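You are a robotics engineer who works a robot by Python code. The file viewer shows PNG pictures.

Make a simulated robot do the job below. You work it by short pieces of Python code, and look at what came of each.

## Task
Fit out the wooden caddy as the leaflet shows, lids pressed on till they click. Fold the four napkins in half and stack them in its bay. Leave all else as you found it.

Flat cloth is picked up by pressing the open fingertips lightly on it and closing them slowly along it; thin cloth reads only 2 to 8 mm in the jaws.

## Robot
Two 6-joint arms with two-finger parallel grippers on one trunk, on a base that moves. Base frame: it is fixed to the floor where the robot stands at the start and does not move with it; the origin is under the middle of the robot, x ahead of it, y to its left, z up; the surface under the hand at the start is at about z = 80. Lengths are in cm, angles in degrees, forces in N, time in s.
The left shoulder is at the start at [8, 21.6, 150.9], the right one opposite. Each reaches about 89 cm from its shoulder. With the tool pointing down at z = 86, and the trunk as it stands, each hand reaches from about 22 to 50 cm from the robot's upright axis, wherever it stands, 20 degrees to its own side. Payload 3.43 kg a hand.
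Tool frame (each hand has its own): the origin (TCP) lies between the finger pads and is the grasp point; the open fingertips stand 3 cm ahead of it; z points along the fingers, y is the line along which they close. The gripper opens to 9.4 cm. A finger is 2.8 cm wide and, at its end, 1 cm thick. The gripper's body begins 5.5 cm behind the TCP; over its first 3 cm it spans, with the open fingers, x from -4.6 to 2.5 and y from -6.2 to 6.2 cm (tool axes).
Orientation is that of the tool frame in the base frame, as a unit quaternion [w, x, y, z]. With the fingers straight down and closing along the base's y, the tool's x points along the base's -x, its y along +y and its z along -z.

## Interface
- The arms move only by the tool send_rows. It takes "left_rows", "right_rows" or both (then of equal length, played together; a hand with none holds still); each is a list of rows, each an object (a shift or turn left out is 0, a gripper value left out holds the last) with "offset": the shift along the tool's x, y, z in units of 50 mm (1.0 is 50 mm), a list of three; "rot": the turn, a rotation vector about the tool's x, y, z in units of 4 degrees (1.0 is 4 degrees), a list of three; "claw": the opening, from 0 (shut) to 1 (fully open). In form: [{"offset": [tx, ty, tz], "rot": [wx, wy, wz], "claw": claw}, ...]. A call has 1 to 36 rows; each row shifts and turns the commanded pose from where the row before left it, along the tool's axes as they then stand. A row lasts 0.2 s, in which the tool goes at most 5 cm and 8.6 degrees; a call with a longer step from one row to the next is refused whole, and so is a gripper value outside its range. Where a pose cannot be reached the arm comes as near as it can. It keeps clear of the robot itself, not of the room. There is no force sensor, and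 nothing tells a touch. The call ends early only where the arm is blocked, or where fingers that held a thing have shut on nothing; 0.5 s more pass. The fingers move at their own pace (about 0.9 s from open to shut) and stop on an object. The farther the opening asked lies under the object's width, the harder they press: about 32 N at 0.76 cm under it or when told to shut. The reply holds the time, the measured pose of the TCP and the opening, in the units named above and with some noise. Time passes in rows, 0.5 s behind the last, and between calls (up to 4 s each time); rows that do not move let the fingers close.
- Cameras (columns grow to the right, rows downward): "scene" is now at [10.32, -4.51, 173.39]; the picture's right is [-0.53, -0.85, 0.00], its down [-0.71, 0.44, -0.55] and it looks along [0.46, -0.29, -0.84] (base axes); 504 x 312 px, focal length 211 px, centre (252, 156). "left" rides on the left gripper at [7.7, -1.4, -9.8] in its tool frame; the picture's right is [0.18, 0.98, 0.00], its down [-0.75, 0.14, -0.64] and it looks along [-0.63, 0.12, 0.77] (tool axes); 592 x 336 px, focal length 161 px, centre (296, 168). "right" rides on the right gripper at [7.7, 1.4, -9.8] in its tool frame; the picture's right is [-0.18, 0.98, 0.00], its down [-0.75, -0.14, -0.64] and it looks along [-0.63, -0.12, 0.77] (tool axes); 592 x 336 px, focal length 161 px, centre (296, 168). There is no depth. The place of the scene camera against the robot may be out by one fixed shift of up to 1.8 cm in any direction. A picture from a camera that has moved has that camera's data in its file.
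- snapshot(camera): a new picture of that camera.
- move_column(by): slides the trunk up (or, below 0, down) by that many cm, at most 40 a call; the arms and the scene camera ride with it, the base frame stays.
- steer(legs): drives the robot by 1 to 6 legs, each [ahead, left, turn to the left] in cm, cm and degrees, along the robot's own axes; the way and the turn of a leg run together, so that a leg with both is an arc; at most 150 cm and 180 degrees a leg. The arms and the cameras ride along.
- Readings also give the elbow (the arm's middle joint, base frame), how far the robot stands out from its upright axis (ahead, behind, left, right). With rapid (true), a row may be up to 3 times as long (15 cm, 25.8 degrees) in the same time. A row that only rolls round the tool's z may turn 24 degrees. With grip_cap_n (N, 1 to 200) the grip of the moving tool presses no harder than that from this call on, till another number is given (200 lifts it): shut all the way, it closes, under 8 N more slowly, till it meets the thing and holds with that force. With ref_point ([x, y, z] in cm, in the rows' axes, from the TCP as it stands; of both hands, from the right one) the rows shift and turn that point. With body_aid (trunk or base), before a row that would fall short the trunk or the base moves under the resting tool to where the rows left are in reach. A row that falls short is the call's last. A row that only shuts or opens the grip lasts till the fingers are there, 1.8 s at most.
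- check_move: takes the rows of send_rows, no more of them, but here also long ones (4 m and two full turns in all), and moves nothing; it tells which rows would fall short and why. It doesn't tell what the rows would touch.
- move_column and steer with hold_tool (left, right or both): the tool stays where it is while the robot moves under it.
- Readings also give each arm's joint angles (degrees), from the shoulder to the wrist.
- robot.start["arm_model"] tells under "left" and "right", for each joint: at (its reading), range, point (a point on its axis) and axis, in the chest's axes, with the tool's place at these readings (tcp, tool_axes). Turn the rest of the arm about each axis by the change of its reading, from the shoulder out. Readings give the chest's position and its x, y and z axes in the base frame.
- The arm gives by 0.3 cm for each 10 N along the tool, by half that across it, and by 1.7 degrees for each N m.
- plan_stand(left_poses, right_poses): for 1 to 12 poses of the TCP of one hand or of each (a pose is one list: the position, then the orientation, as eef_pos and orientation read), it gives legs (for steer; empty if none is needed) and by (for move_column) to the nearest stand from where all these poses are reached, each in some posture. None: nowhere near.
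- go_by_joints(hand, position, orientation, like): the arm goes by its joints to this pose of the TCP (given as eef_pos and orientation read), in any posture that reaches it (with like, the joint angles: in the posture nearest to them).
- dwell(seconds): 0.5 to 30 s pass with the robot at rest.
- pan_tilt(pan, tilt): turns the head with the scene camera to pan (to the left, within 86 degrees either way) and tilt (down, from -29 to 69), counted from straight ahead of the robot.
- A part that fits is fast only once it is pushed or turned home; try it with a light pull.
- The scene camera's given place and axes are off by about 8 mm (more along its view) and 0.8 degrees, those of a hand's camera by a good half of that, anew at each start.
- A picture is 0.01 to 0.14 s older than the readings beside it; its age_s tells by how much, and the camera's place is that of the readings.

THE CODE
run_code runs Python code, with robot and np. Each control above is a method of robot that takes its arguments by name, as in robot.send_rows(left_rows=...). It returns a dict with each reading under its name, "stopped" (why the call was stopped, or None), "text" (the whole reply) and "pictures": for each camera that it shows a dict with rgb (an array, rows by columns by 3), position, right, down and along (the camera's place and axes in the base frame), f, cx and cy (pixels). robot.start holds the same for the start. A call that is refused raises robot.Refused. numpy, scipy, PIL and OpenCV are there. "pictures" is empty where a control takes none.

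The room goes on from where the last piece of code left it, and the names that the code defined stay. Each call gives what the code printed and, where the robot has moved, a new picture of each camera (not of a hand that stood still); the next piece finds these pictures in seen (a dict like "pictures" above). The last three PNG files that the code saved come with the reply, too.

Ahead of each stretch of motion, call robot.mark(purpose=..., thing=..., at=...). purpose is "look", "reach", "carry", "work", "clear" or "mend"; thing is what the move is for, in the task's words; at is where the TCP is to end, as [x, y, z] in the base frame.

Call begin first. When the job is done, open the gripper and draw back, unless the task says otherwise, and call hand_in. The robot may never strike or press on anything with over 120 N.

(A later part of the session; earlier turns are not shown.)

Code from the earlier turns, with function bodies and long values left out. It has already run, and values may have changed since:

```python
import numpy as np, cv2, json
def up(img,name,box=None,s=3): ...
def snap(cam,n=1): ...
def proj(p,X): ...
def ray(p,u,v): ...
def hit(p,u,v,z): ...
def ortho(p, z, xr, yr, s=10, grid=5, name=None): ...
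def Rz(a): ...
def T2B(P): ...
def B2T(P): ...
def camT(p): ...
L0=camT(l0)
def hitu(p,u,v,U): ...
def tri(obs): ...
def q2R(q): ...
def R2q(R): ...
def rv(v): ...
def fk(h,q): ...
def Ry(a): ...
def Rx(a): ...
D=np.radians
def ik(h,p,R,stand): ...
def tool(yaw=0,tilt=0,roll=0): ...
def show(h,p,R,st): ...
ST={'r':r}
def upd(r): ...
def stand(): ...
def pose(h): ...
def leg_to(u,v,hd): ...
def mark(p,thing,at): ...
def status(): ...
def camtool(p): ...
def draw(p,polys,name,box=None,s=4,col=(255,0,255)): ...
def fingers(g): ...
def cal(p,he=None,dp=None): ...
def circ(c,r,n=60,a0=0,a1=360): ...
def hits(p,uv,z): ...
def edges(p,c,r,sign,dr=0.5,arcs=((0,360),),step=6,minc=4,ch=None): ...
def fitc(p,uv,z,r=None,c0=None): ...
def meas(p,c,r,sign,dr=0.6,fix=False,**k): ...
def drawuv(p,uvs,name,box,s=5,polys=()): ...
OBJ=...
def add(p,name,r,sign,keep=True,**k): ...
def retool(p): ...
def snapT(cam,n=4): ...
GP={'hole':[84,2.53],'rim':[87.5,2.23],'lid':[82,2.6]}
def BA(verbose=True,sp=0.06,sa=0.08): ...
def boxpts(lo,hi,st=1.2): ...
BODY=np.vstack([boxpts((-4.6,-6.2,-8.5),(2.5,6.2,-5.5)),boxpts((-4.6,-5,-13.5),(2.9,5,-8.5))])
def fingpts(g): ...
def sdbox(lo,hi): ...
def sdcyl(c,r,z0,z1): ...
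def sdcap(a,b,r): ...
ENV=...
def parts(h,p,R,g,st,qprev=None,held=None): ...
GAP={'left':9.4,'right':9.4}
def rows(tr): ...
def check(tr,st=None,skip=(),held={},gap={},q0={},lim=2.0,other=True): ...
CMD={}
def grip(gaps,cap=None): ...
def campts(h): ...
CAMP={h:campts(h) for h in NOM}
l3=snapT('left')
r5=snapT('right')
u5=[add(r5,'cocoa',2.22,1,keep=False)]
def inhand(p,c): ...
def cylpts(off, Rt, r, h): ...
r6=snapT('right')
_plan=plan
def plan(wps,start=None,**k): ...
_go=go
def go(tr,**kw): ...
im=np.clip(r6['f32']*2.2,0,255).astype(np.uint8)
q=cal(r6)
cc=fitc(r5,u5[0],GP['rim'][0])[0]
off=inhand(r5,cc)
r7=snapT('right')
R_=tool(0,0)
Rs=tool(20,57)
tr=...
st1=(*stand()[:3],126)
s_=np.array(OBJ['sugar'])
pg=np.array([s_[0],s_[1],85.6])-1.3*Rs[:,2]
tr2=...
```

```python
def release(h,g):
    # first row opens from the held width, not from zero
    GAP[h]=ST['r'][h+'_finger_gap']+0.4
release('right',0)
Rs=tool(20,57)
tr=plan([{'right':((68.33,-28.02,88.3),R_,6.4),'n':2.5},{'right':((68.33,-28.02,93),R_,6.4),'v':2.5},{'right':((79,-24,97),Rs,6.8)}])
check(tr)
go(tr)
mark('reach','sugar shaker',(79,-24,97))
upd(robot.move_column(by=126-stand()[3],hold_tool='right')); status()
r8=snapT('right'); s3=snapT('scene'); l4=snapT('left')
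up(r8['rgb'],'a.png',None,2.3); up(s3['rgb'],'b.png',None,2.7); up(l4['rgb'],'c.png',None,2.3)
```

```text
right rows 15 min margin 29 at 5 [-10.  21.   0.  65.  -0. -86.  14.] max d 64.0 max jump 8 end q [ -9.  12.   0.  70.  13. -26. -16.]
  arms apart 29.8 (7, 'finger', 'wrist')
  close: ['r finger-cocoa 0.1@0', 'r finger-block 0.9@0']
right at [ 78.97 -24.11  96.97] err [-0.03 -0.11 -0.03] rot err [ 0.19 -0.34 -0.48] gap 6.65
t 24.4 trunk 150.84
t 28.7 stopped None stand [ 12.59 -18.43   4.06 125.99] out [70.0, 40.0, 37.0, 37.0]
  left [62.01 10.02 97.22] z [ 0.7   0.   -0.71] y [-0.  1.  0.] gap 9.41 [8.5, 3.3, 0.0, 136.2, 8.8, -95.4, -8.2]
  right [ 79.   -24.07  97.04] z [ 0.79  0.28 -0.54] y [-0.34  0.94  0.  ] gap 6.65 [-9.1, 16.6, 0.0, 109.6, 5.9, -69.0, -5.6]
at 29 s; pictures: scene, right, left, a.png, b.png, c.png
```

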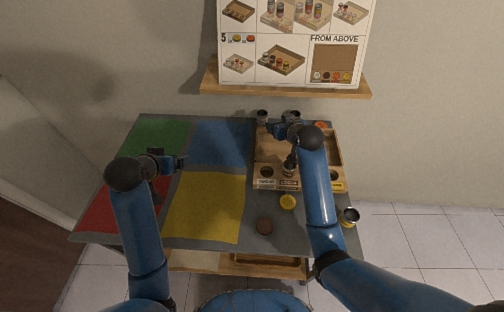

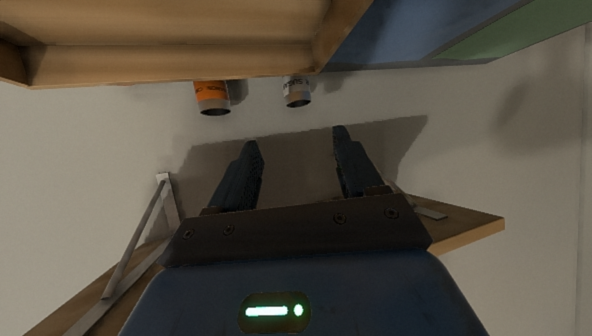

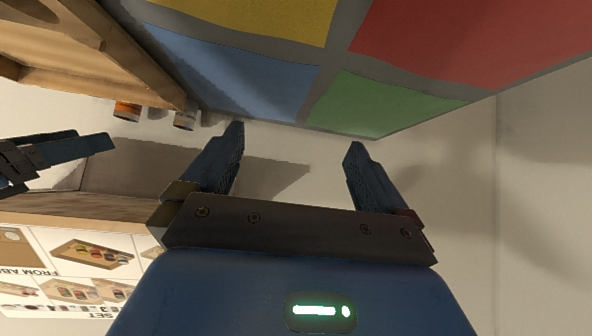

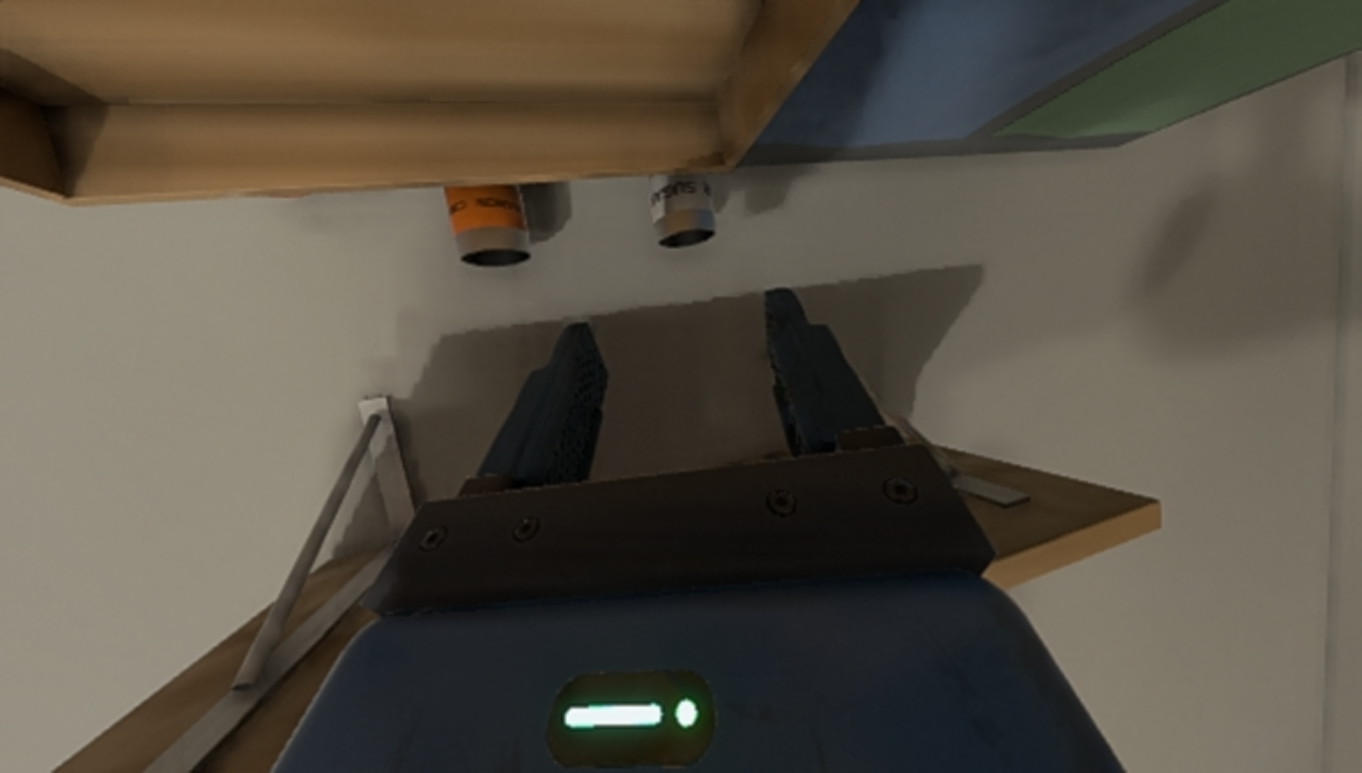

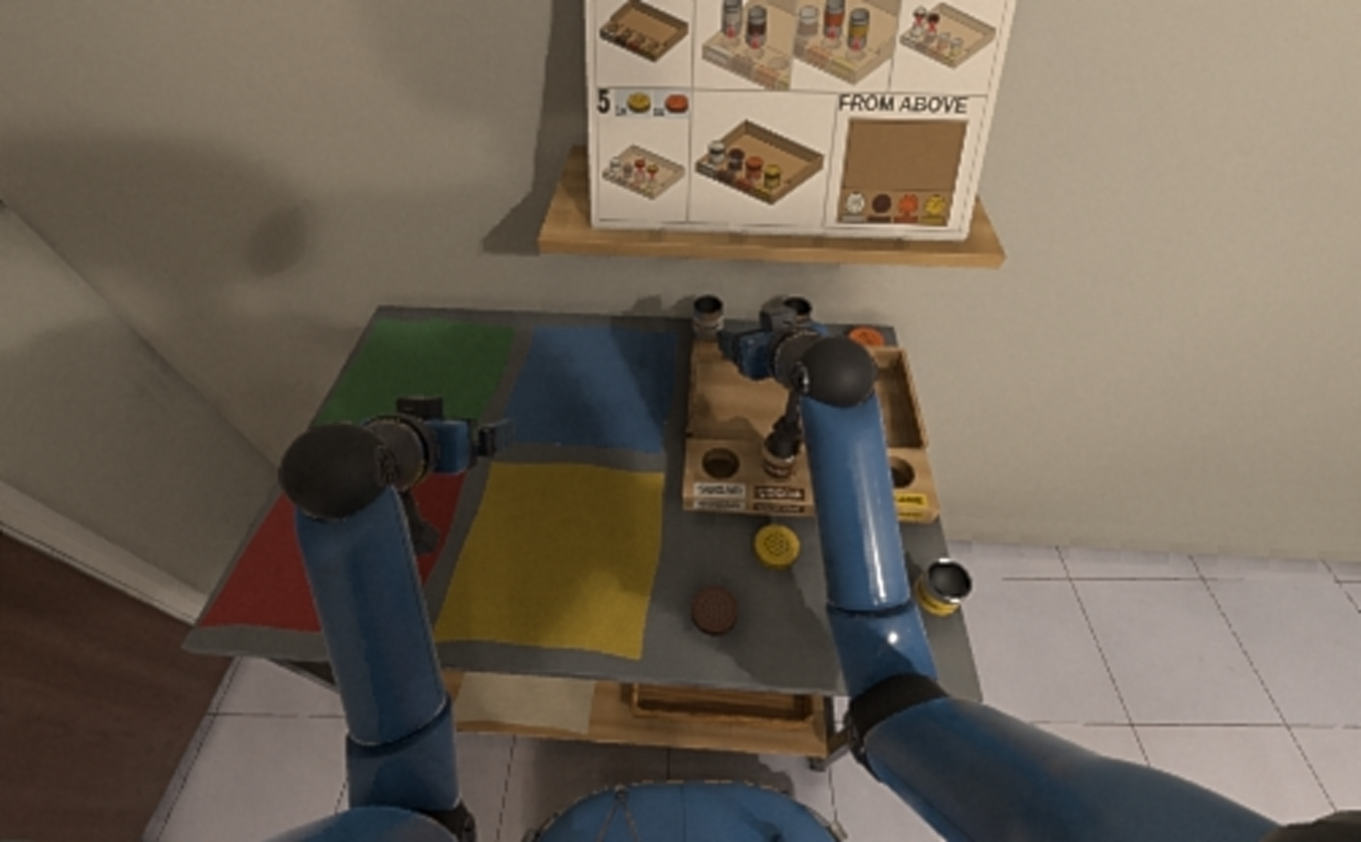

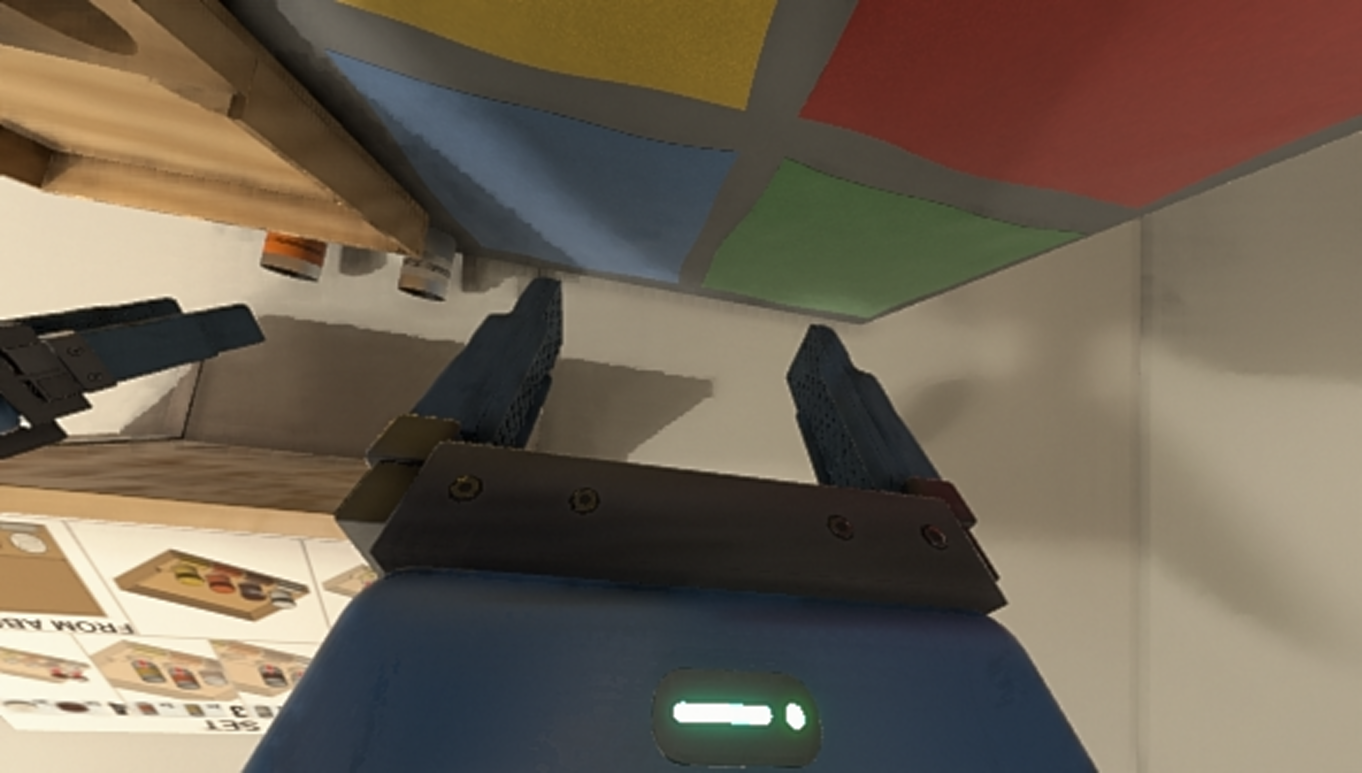

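```python
CMD['right']=(np.array([79,-24.,97.05]),Rs); CMD['left']=(CMD['left'][0]+[0,0,126-150.84],CMD['left'][1])
c8,c3,c4,cL0=cal(r8),cal(l3),cal(l4),cal(L0)
k=2.3
print('sugar',tri([(c8,686/k,238/k),(c3,463/k,99/k),(c4,421/k,294/k),(cL0,490/4,888/4)]))
print('cinn',tri([(c8,496/k,257/k),(c3,339/k,75/k),(c4,289/k,273/k),(cL0,166/4,826/4)]))
print('BL top outer',tri([(c8,733/k,170/k),(c3,464/k,47/k),(c4,421/k,259/k),(cL0,552/4,817/4)]))
print('shelf FL bottom',tri([(c8,1159/k,499/k),(c3,577/k,224/k)]))
print('strut R wall',tri([(c8,374/k,399/k),(c3,249/k,148/k)]))
print('table BL',tri([(c8,1122/k,147/k),(c3,877/k,174/k),(c4,866/k,323/k)]))
print('strutR top',hit(c8,243/k,686/k,108.3),'BR top',hit(c8,70/k,207/k,85.3),'BR floor',hit(c8,107/k,104/k,81.2),'BL floor',hit(c8,716/k,99/k,81.2))
polys=[circ([*OBJ[n][:2],z],2.38) for n in('sugar','cinn') for z in(87.6,)]
draw(c8,polys,'a.png',(170,60,350,130),7); draw(c4,polys,'b.png',(100,85,220,145),9)
```

```text
sugar (array([ 95.87, -17.8 ,  87.52]), [array([ 0.7, -0.7]), array([-0.7,  0.7]), array([-0.1, -0.7]), array([0.2, 0.5])])
cinn (array([ 96.22, -32.04,  87.59]), [array([0.4, 0.1]), array([-0.4,  0.3]), array([-0.2, -0.3]), array([ 0.6, -0. ])])
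BL top outer (array([ 90.64, -15.68,  85.16]), [array([-0.3,  0.6]), array([ 0.1, -0.3]), array([-0.9, -0.6]), array([0.6, 0.7])])
shelf FL bottom (array([ 79.95,   1.87, 108.4 ]), [array([-0.2,  0.2]), array([ 0.1, -0.1])])
strut R wall (array([101.01, -44.08,  96.21]), [array([ 0.1, -0.1]), array([-0.1,  0. ])])
table BL (array([101.01,  41.68,  80.12]), [array([ 0.2, -0.9]), array([ 0.4, -0.1]), array([-0.5,  0.7])])
strutR top [ 87.27 -45.27 108.3 ] BR top [ 90.05 -48.32  85.3 ] BR floor [ 89.65 -45.57  81.2 ] BL floor [ 89.82 -16.49  81.2 ]
at 29 s; pictures: a.png, b.png
```

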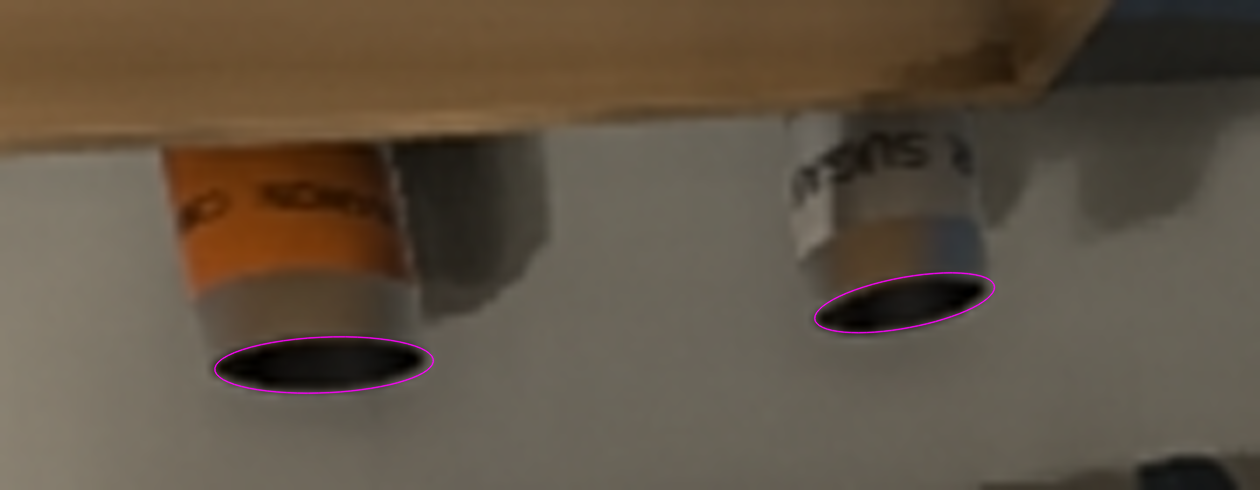

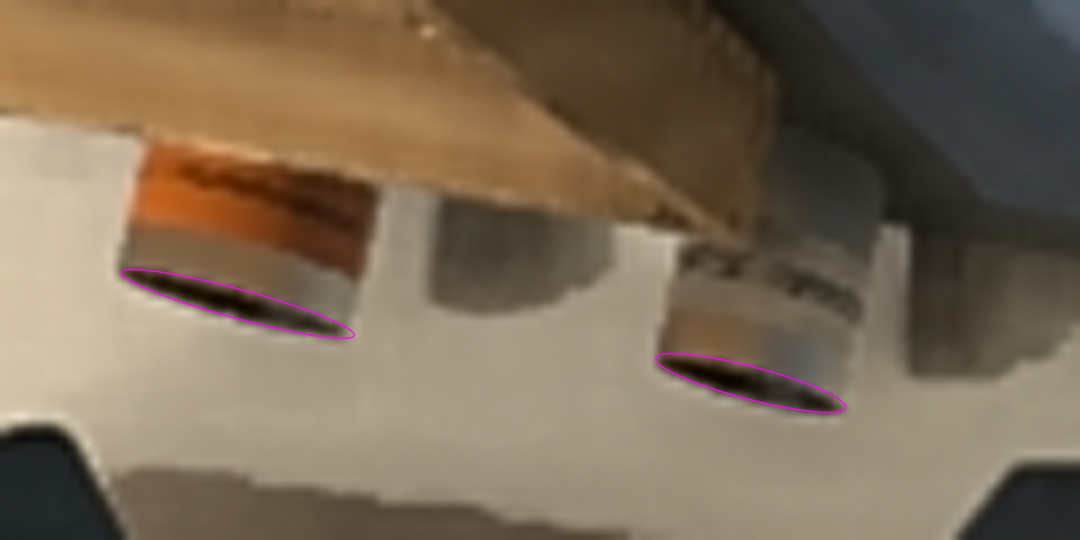

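```python
ENV.update({'wall':sdbox((101.0,-200,0),(150,200,250)),'shelf':sdbox((79.8,-51,108.3),(103,2.2,110.4)),
 'strutL':sdcap((101,-4.5,97),(87,-4.5,108.3),0.9),'strutR':sdcap((101,-44.6,97),(87,-44.6,108.3),0.9),
 'block':sdbox((62.8,-48.4,80),(72.2,-15.5,83.8)),'bayfloor':sdbox((72,-48.3,80),(90.6,-15.5,81.2)),
 'wallL':sdbox((72,-16.5,80),(90.7,-15.5,85.25)),'wallR':sdbox((72,-48.5,80),(90.7,-47.4,85.25)),'wallB':sdbox((89.6,-48.5,80),(90.7,-15.5,85.25))})
OBJ['sugar']=[95.9,-17.8,87.6]; OBJ['cinn']=[96.25,-32.05,87.6]
for n in('sugar','cinn'): ENV[n]=sdcyl(OBJ[n],2.4,80,87.6)
s_=np.array(OBJ['sugar']); pg=np.array([s_[0],s_[1],85.8])-1.1*Rs[:,2]; print(pg)
tr=plan([{'right':(pg+[-7,-2.55,7],Rs,6.8)},{'right':(pg+[-2.6,-0.95,2.2],Rs),'v':2.5},{'right':(pg,Rs),'v':1.2}])
check(tr,lim=3)
off=Rs.T@(s_-pg); held=cylpts(off,Rs,2.38,7.4)
h1=np.array(OBJ['h1']); tg=np.array([h1[0],h1[1],85.0+7.4])-Rs@off; print(tg)
tr2=plan([{'right':(pg+[-0.8,-0.3,4],Rs),'v':2},{'right':(pg+[-1.8,-0.7,6.3],Rs),'v':1.5},{'right':(pg+[-8,-1.5,6.6],Rs),'v':2.5},{'right':(tg+[3,0.3,1.2],Rs)},{'right':(tg,Rs),'v':1.5}],start={'right':(pg,Rs)})
check(tr2,lim=3,held={'right':held},gap={'right':4.7},skip=('sugar','table'),q0={'right':[-11,43,0,45,8,-32,-9]})
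check({'right':[(tg-[0,0,4],Rs,6.4)]*2},lim=3)
```

```text
[ 95.03 -18.12  86.4 ]
right rows 11 min margin 38 at 0 [ -9.  17.   0. 109.   6. -70.  -6.] max d 65.4 max jump 8 end q [-11.  42.   0.  47.   8. -32.  -9.]
  arms apart 26.1 (2, 'finger', 'body')
  close: ['r finger-sugar 1.0@8', 'r finger-wallB 1.4@11', 'r finger-wallL 1.4@11', 'r finger-wall 1.4@11', 'r body-wallL 2.0@11', 'r body-wallB 2.0@11', 'r cam-bayfloor 2.3@11', 'r body-shelf 2.8@3', 'r cam-wallL 3.0@11']
[ 67.52 -20.56  91.2 ]
right rows 15 min margin 25 at 15 [-20.  -2.   0. 122.  -4. -63.   4.] max d 65.4 max jump 8 end q [-20.  -2.   0. 122.  -4. -63.   4.]
  arms apart 20.4 (15, 'body', 'body')
  close: ['r held-block 1.2@15', 'r held-wallB 1.2@5', 'r fore-shelf 1.3@4', 'r finger-wallB 1.3@0', 'r finger-wallL 1.3@0', 'r held-wallL 1.4@6', 'r finger-cocoa 1.6@15', 'r wrist-shelf 1.7@4', 'r finger-wall 1.8@0', 'r cam-cocoa 2.0@9', 'r body-wallL 2.0@0', 'r body-wallB 2.0@0', 'r cam-bayfloor 2.3@0', 'r held-wall 2.7@0', 'r held-bayfloor 2.8@2', 'r cam-wallL 3.0@0']
right rows 1 min margin 31 at 0 [-20.  -4.   0. 116.  -4. -56.   4.] max d 42.3 max jump 0 end q [-20.  -4.   0. 116.  -4. -56.   4.]
  arms apart 21.1 (0, 'finger', 'body')
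  close: ['r finger-cocoa -0.2@0', 'r finger-block 0.7@0', 'r body-cocoa 1.4@0', 'r cam-yl 2.8@0', 'r finger-wallL 2.9@0']
at 29 s; pictures: none, as the robot has not moved
```

```python
mark('reach','sugar shaker',pg)
go(tr)
r9=snapT('right'); l5=snapT('left')
def cylsil(p,c,r,z0,z1):
    o=cal(p)['position']; d=np.array(c[:2])-o[:2]; L=np.linalg.norm(d); a=np.arctan2(d[1],d[0]); b=np.arccos(r/L); out=[]
    for s in(1,-1):
        e=np.array(c[:2])+r*np.array([np.cos(a+np.pi+s*b),np.sin(a+np.pi+s*b)]); out.append([(*e,z0),(*e,z1)])
    return out
q=cal(r9); q['rgb']=np.clip(r9['f32']*1.5,0,255).astype(np.uint8)
draw(q,cylsil(r9,OBJ['sugar'],2.36,84,87.6)+[circ(OBJ['sugar'],2.36)],'a.png',(200,90,400,220),6.5)
up(l5['rgb'],'b.png',(40,60,240,200),6)
```

```text
right at [ 95.07 -18.19  86.42] err [ 0.04 -0.07  0.02] rot err [ 0.23 -0.33 -0.33] gap 6.65
t 31.3 trunk 125.99
at 31 s; pictures: scene, right, a.png, b.png
```

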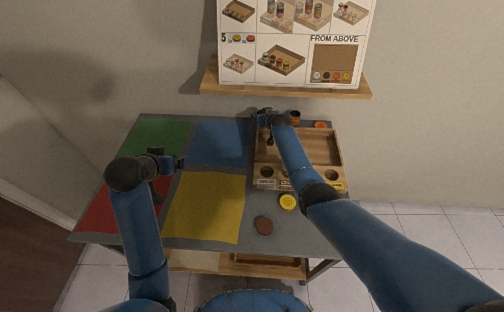

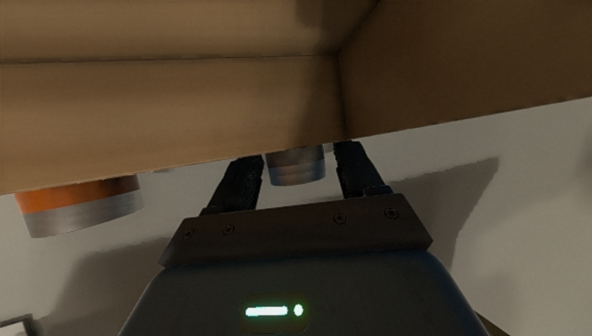

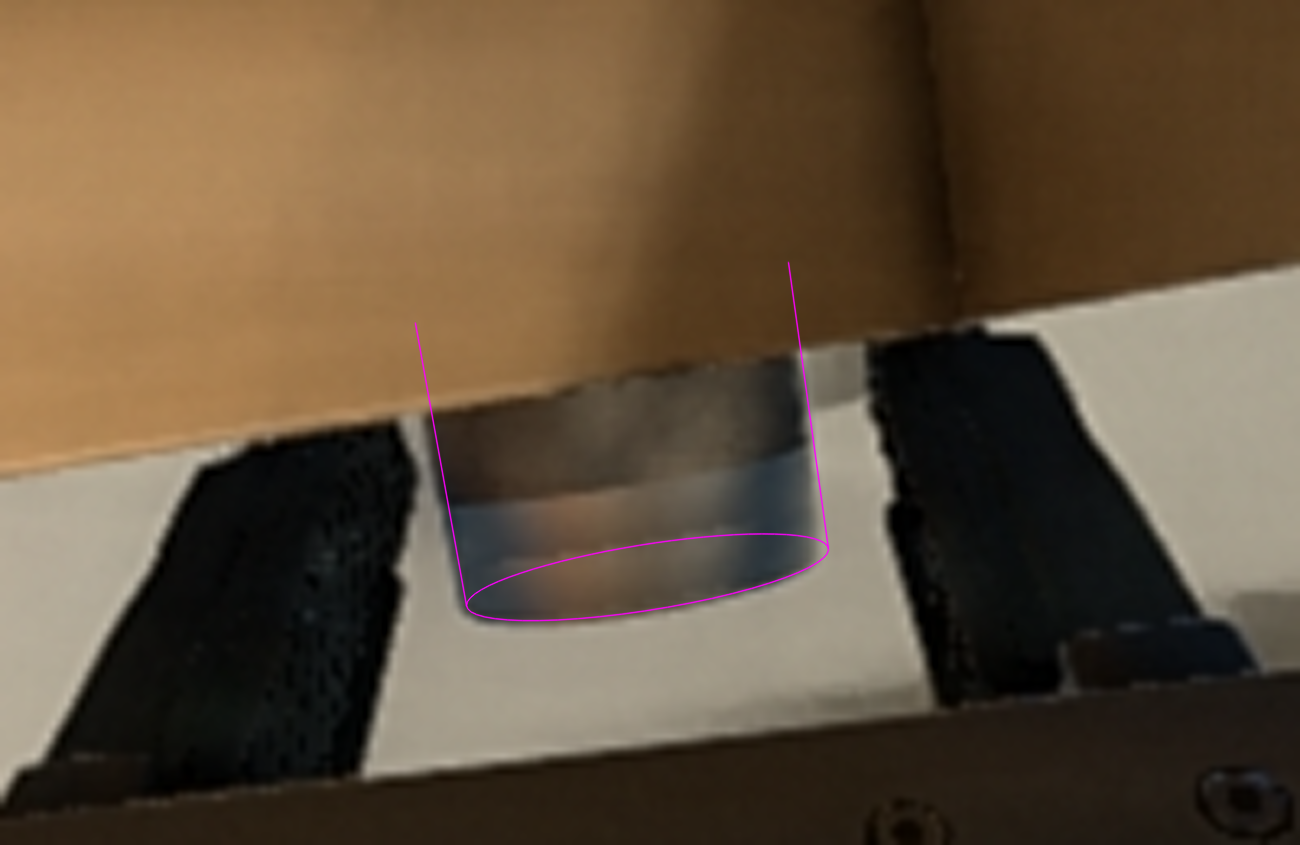

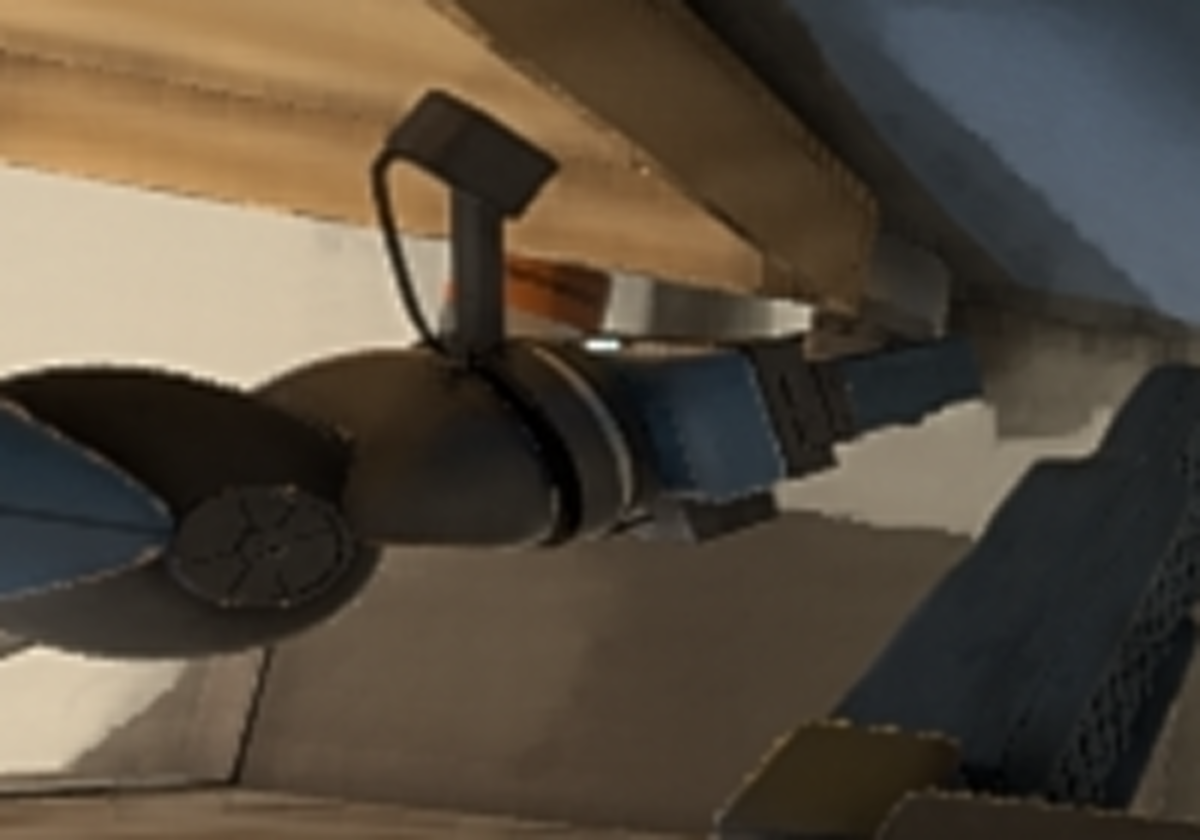

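```python
mark('reach','sugar shaker',pg)
grip({'right':0},cap=20)
r10=snapT('right')
p,R=r9['tp'],r9['tR']; q=cal(l5)
def sphere_sil(q,c,r):
    d=c-q['position']; d/=np.linalg.norm(d); a=np.cross(d,[0,0,1]); a/=np.linalg.norm(a); b=np.cross(d,a); t=np.linspace(0,2*np.pi,50)
    return c+r*(np.outer(np.cos(t),a)+np.outer(np.sin(t),b))
draw(q,[[x] for x in p+CAMP['right']@R.T]+[sphere_sil(q,p-20.5*R[:,2],4.1)]+[[x] for x in p+BODY[::3]@R.T],'a.png',(20,60,220,200),6)
q=cal(r10); q['rgb']=np.clip(r10['f32']*1.5,0,255).astype(np.uint8)
draw(q,cylsil(r10,OBJ['sugar'],2.36,84,87.6)+[circ(OBJ['sugar'],2.36)],'b.png',(200,90,400,220),6.5)
```

```text
right gap 5.0 [ 95.07 -18.21  86.43] None
at 33 s; pictures: scene, right, a.png, b.png
```

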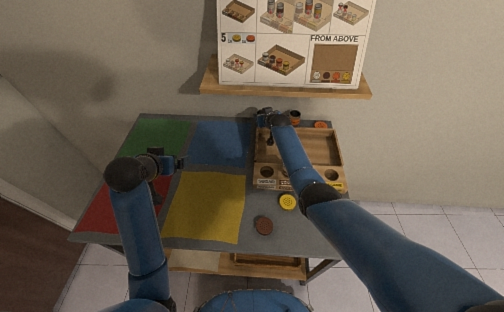

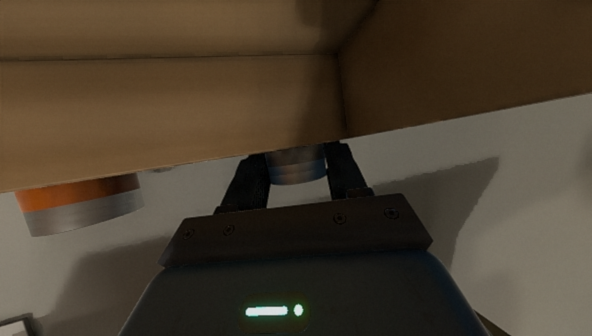

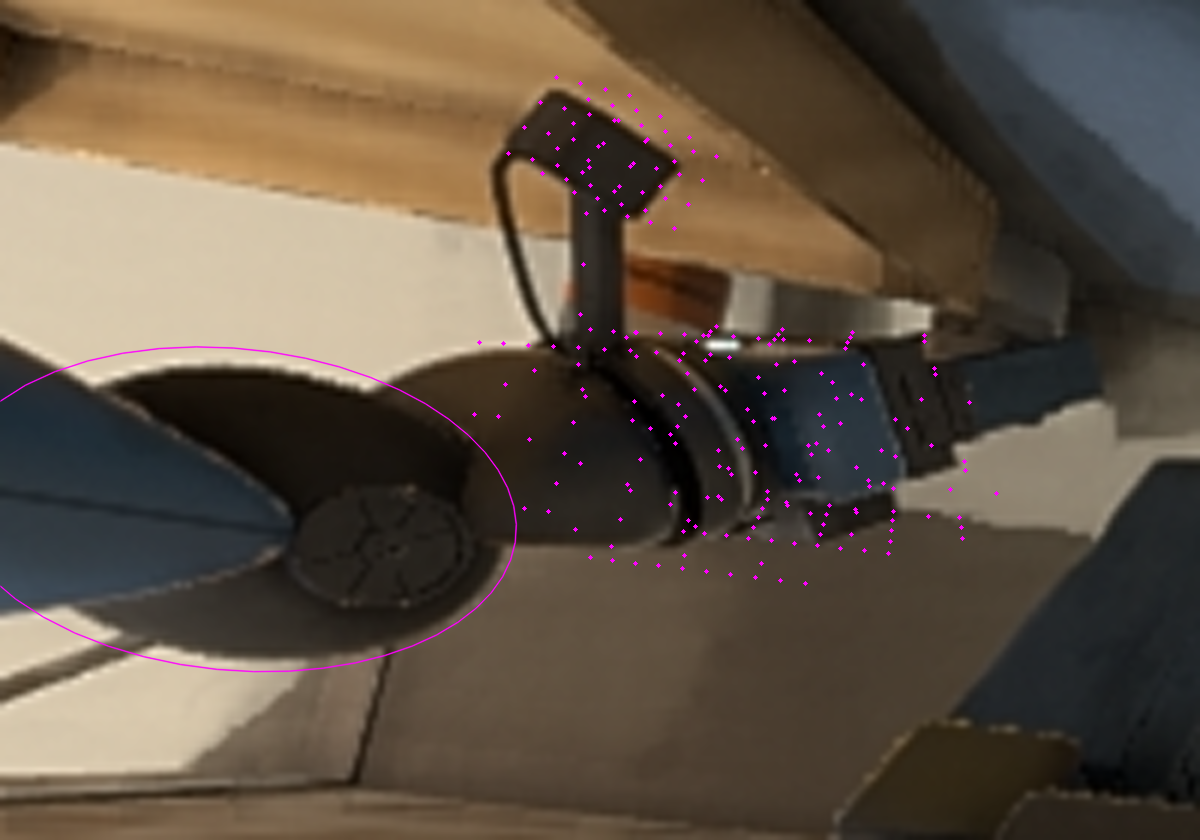

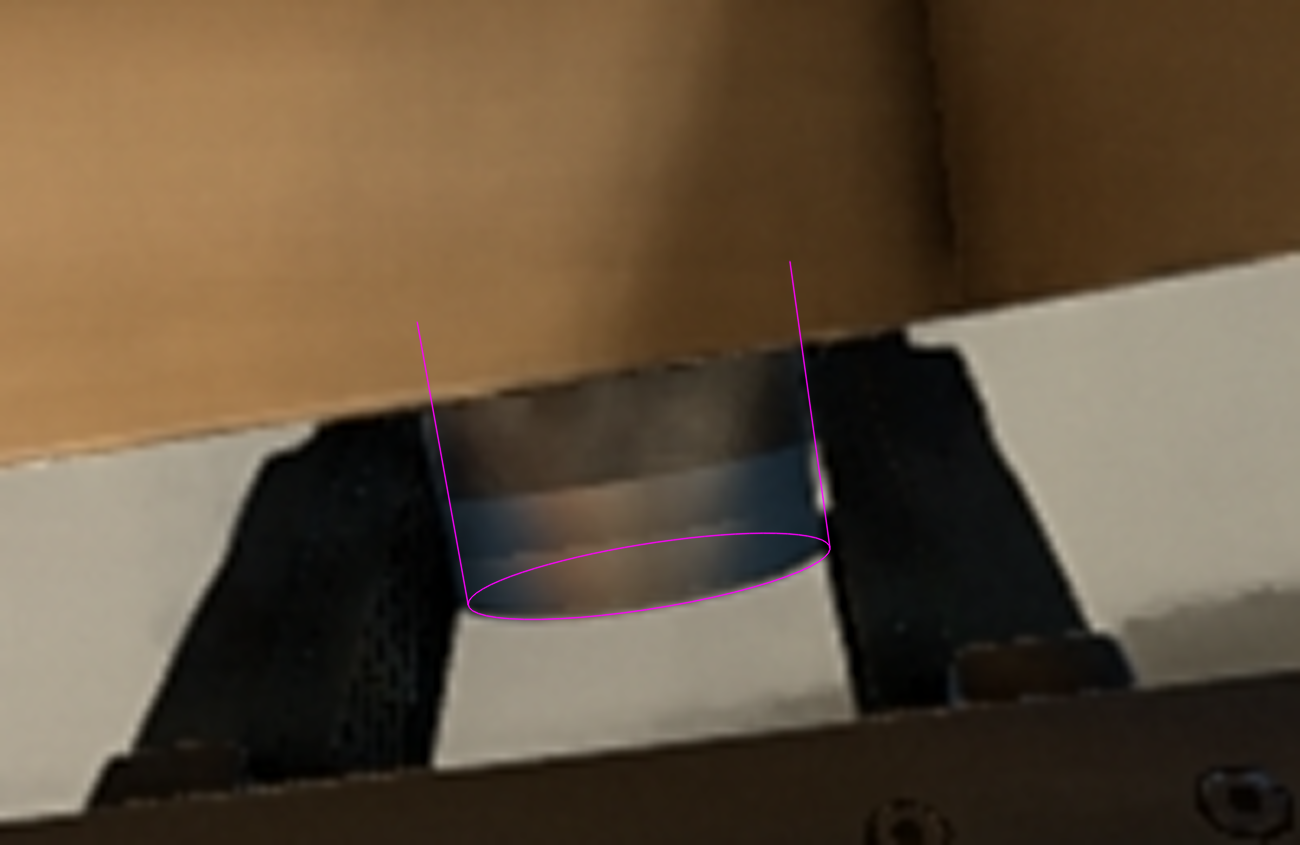

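```python
upd(robot.dwell(seconds=0.5)); status()
r10=snapT('right')
q=cal(r10); q['rgb']=np.clip(r10['f32']*2.2,0,255).astype(np.uint8)
draw(q,[],'b.png',(220,110,380,220),8)
```

```text
t 33.3 stopped None stand [ 12.58 -18.43   4.06 125.99] out [86.0, 40.0, 37.0, 37.0]
  left [62.01 10.01 97.17] z [ 0.7   0.   -0.71] y [-0.  1.  0.] gap 9.41 [8.5, 3.3, 0.0, 136.1, 8.8, -95.3, -8.2]
  right [ 95.08 -18.21  86.43] z [ 0.79  0.28 -0.54] y [-0.34  0.94  0.  ] gap 5.0 [-11.1, 42.2, 0.0, 47.1, 7.3, -32.1, -8.5]
at 33 s; pictures: scene, b.png
```

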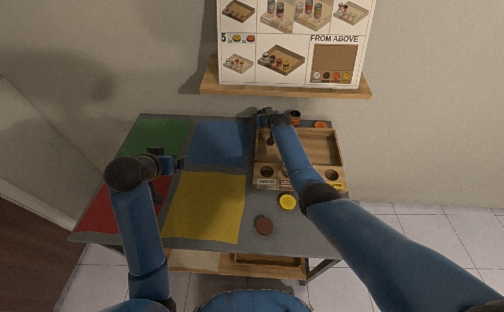

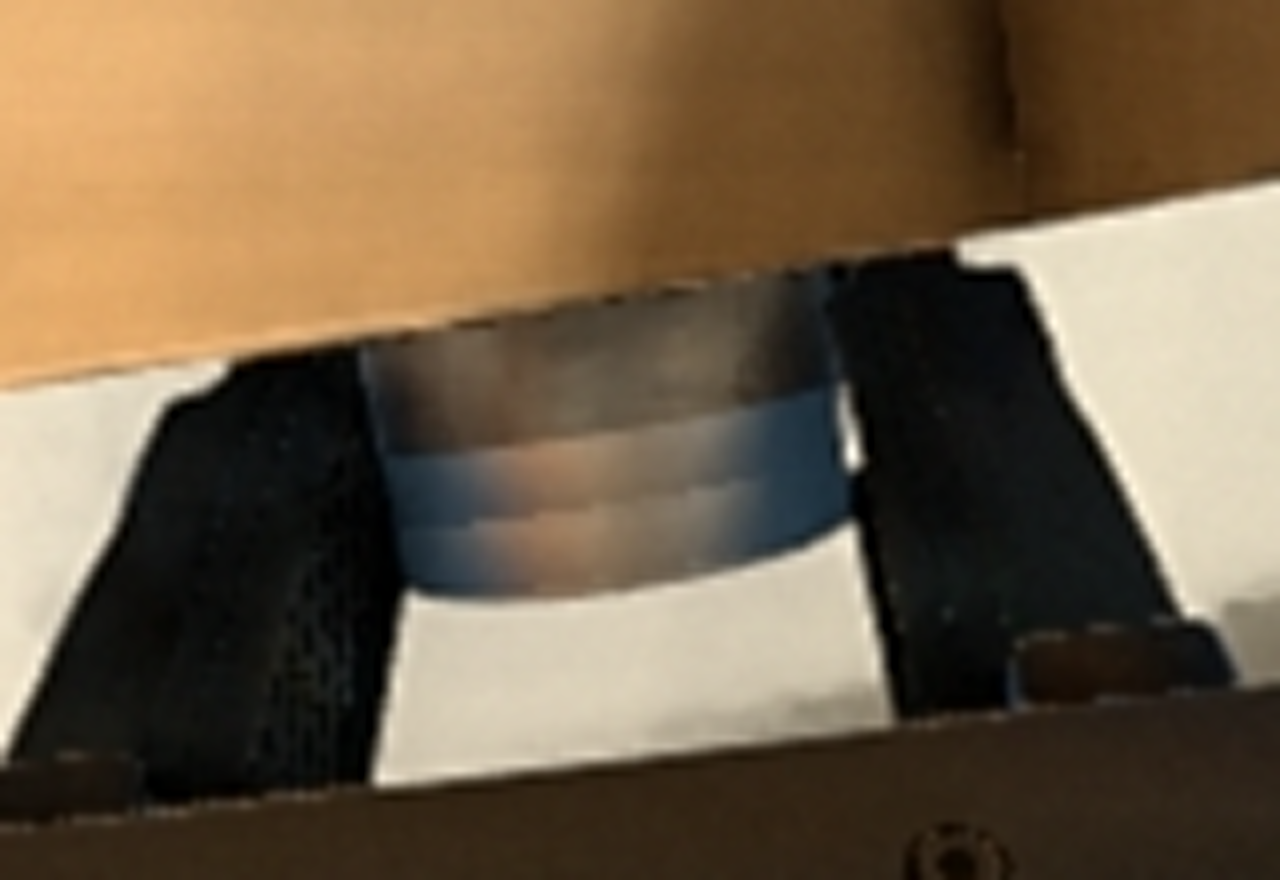

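```python
R2_=tool(-3,57)
off=Rs.T@(np.array(OBJ['sugar'])-pg); off[1]=0; held=cylpts(off,Rs,2.5,7.4)
h1=np.array(OBJ['h1']); tg=np.array([h1[0],h1[1],84.9+7.4])-R2_@off; print(tg)
tr2=plan([{'right':(pg+[-0.8,-0.3,4],Rs),'v':2},{'right':(pg+[-1.8,-0.7,6.3],Rs),'v':1.5},{'right':(pg+[-8,-1.3,6.6],tool(14,57)),'v':2.5},{'right':(tg+[3,0.3,1.2],R2_)},{'right':(tg,R2_),'v':1.5}])
check(tr2,lim=2.5,held={'right':held},gap={'right':5.0},skip=('sugar','table'))
check({'right':[(tg-[0,0,3.9],R2_,6.0)]*2},lim=3)
mark('carry','sugar shaker',tg-[0,0,3.8])
go(tr2)
r11=snapT('right'); l6=snapT('left')
up(r11['rgb'],'a.png',(130,0,460,220),4); up(l6['rgb'],'b.png',(0,0,250,200),5)
```

```text
[ 67.46 -20.2   91.1 ]
right rows 15 min margin 30 at 15 [-31.   2.   0. 117. -33. -72.  35.] max d 65.4 max jump 7 end q [-31.   2.   0. 117. -33. -72.  35.]
  arms apart 18.4 (13, 'body', 'body')
  close: ['r held-block 1.1@15', 'r held-wallB 1.2@5', 'r held-wallL 1.3@12', 'r fore-shelf 1.3@4', 'r finger-wallB 1.4@0', 'r finger-wallL 1.4@0', 'r finger-cocoa 1.6@15', 'r wrist-shelf 1.7@4', 'r finger-wall 1.7@0', 'r body-wallL 2.0@0', 'r body-wallB 2.0@0', 'r cam-bayfloor 2.3@0']
right rows 1 min margin 35 at 0 [-31.   0.   0. 112. -35. -66.  39.] max d 44.3 max jump 0 end q [-31.   0.   0. 112. -35. -66.  39.]
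  arms apart 18.9 (0, 'body', 'body')
  close: ['r finger-block 0.7@0', 'r finger-cocoa 0.7@0', 'r finger-wallL 1.8@0', 'r cam-bl 2.6@0']
right at [ 67.48 -20.23  91.04] err [ 0.02 -0.04 -0.06] rot err [ 0.24 -0.26  0.06] gap 5.0
t 36.8 trunk 125.99
at 37 s; pictures: scene, right, a.png, b.png
```

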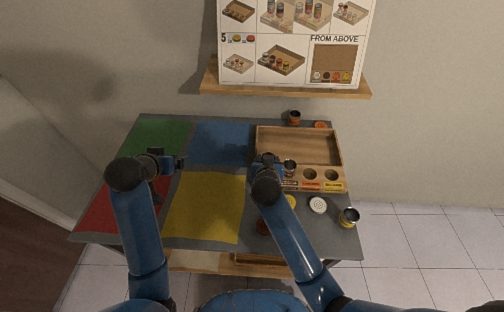

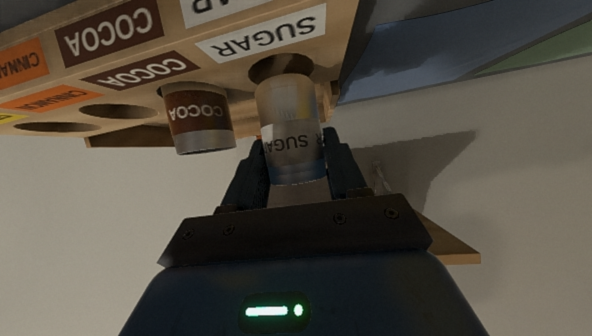

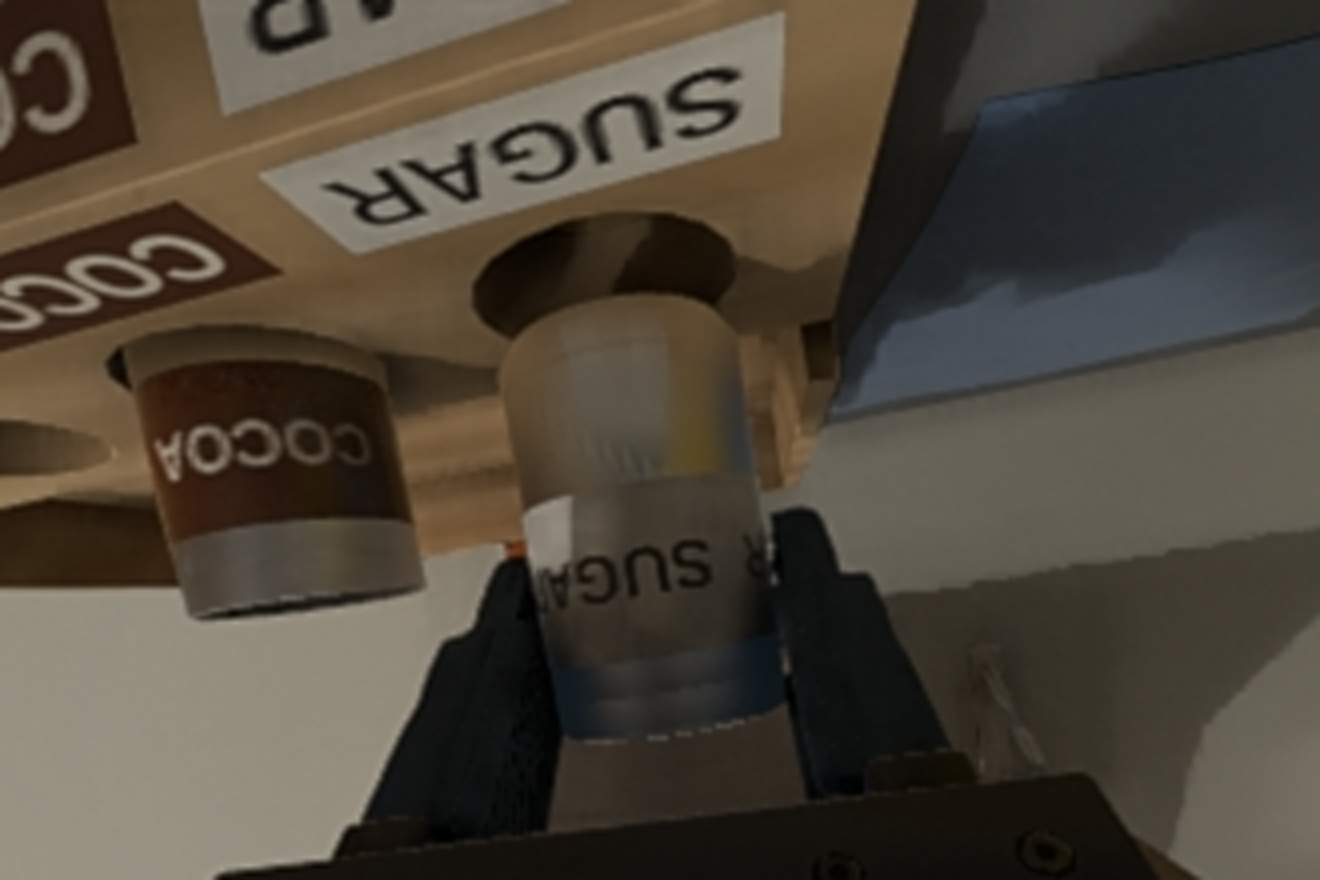

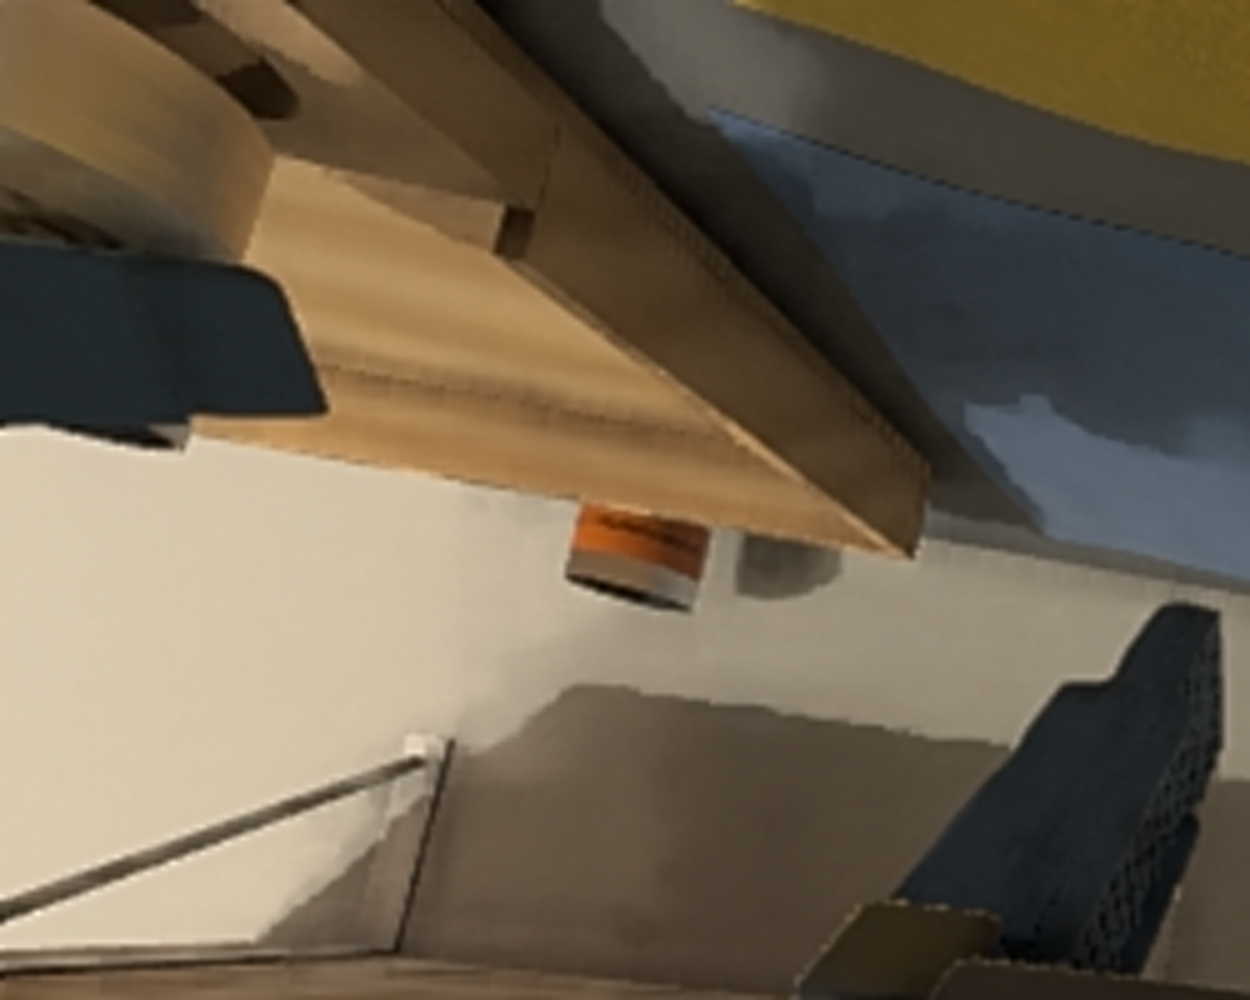

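```python
def bright(p,k):
    q=cal(p); q=dict(q); q['rgb']=np.clip(p['f32']*k,0,255).astype(np.uint8); return q
h1=OBJ['h1']
def ov(p,c,z0,z1,r=2.36): return cylsil(p,c,r,z0,z1)+[circ([*c[:2],z0],r),circ([*c[:2],z1],r)]
draw(bright(r11,1.7),ov(r11,h1,84.85,92.25)+[circ(h1,2.55)]+ov(r11,OBJ['h2'],83.8,88.6),'a.png',(150,40,350,200),6)
draw(bright(l6,1.2),ov(l6,h1,84.85,92.25)+[circ(h1,2.55)],'b.png',(0,0,110,100),10)
```

```text
at 37 s; pictures: a.png, b.png
```

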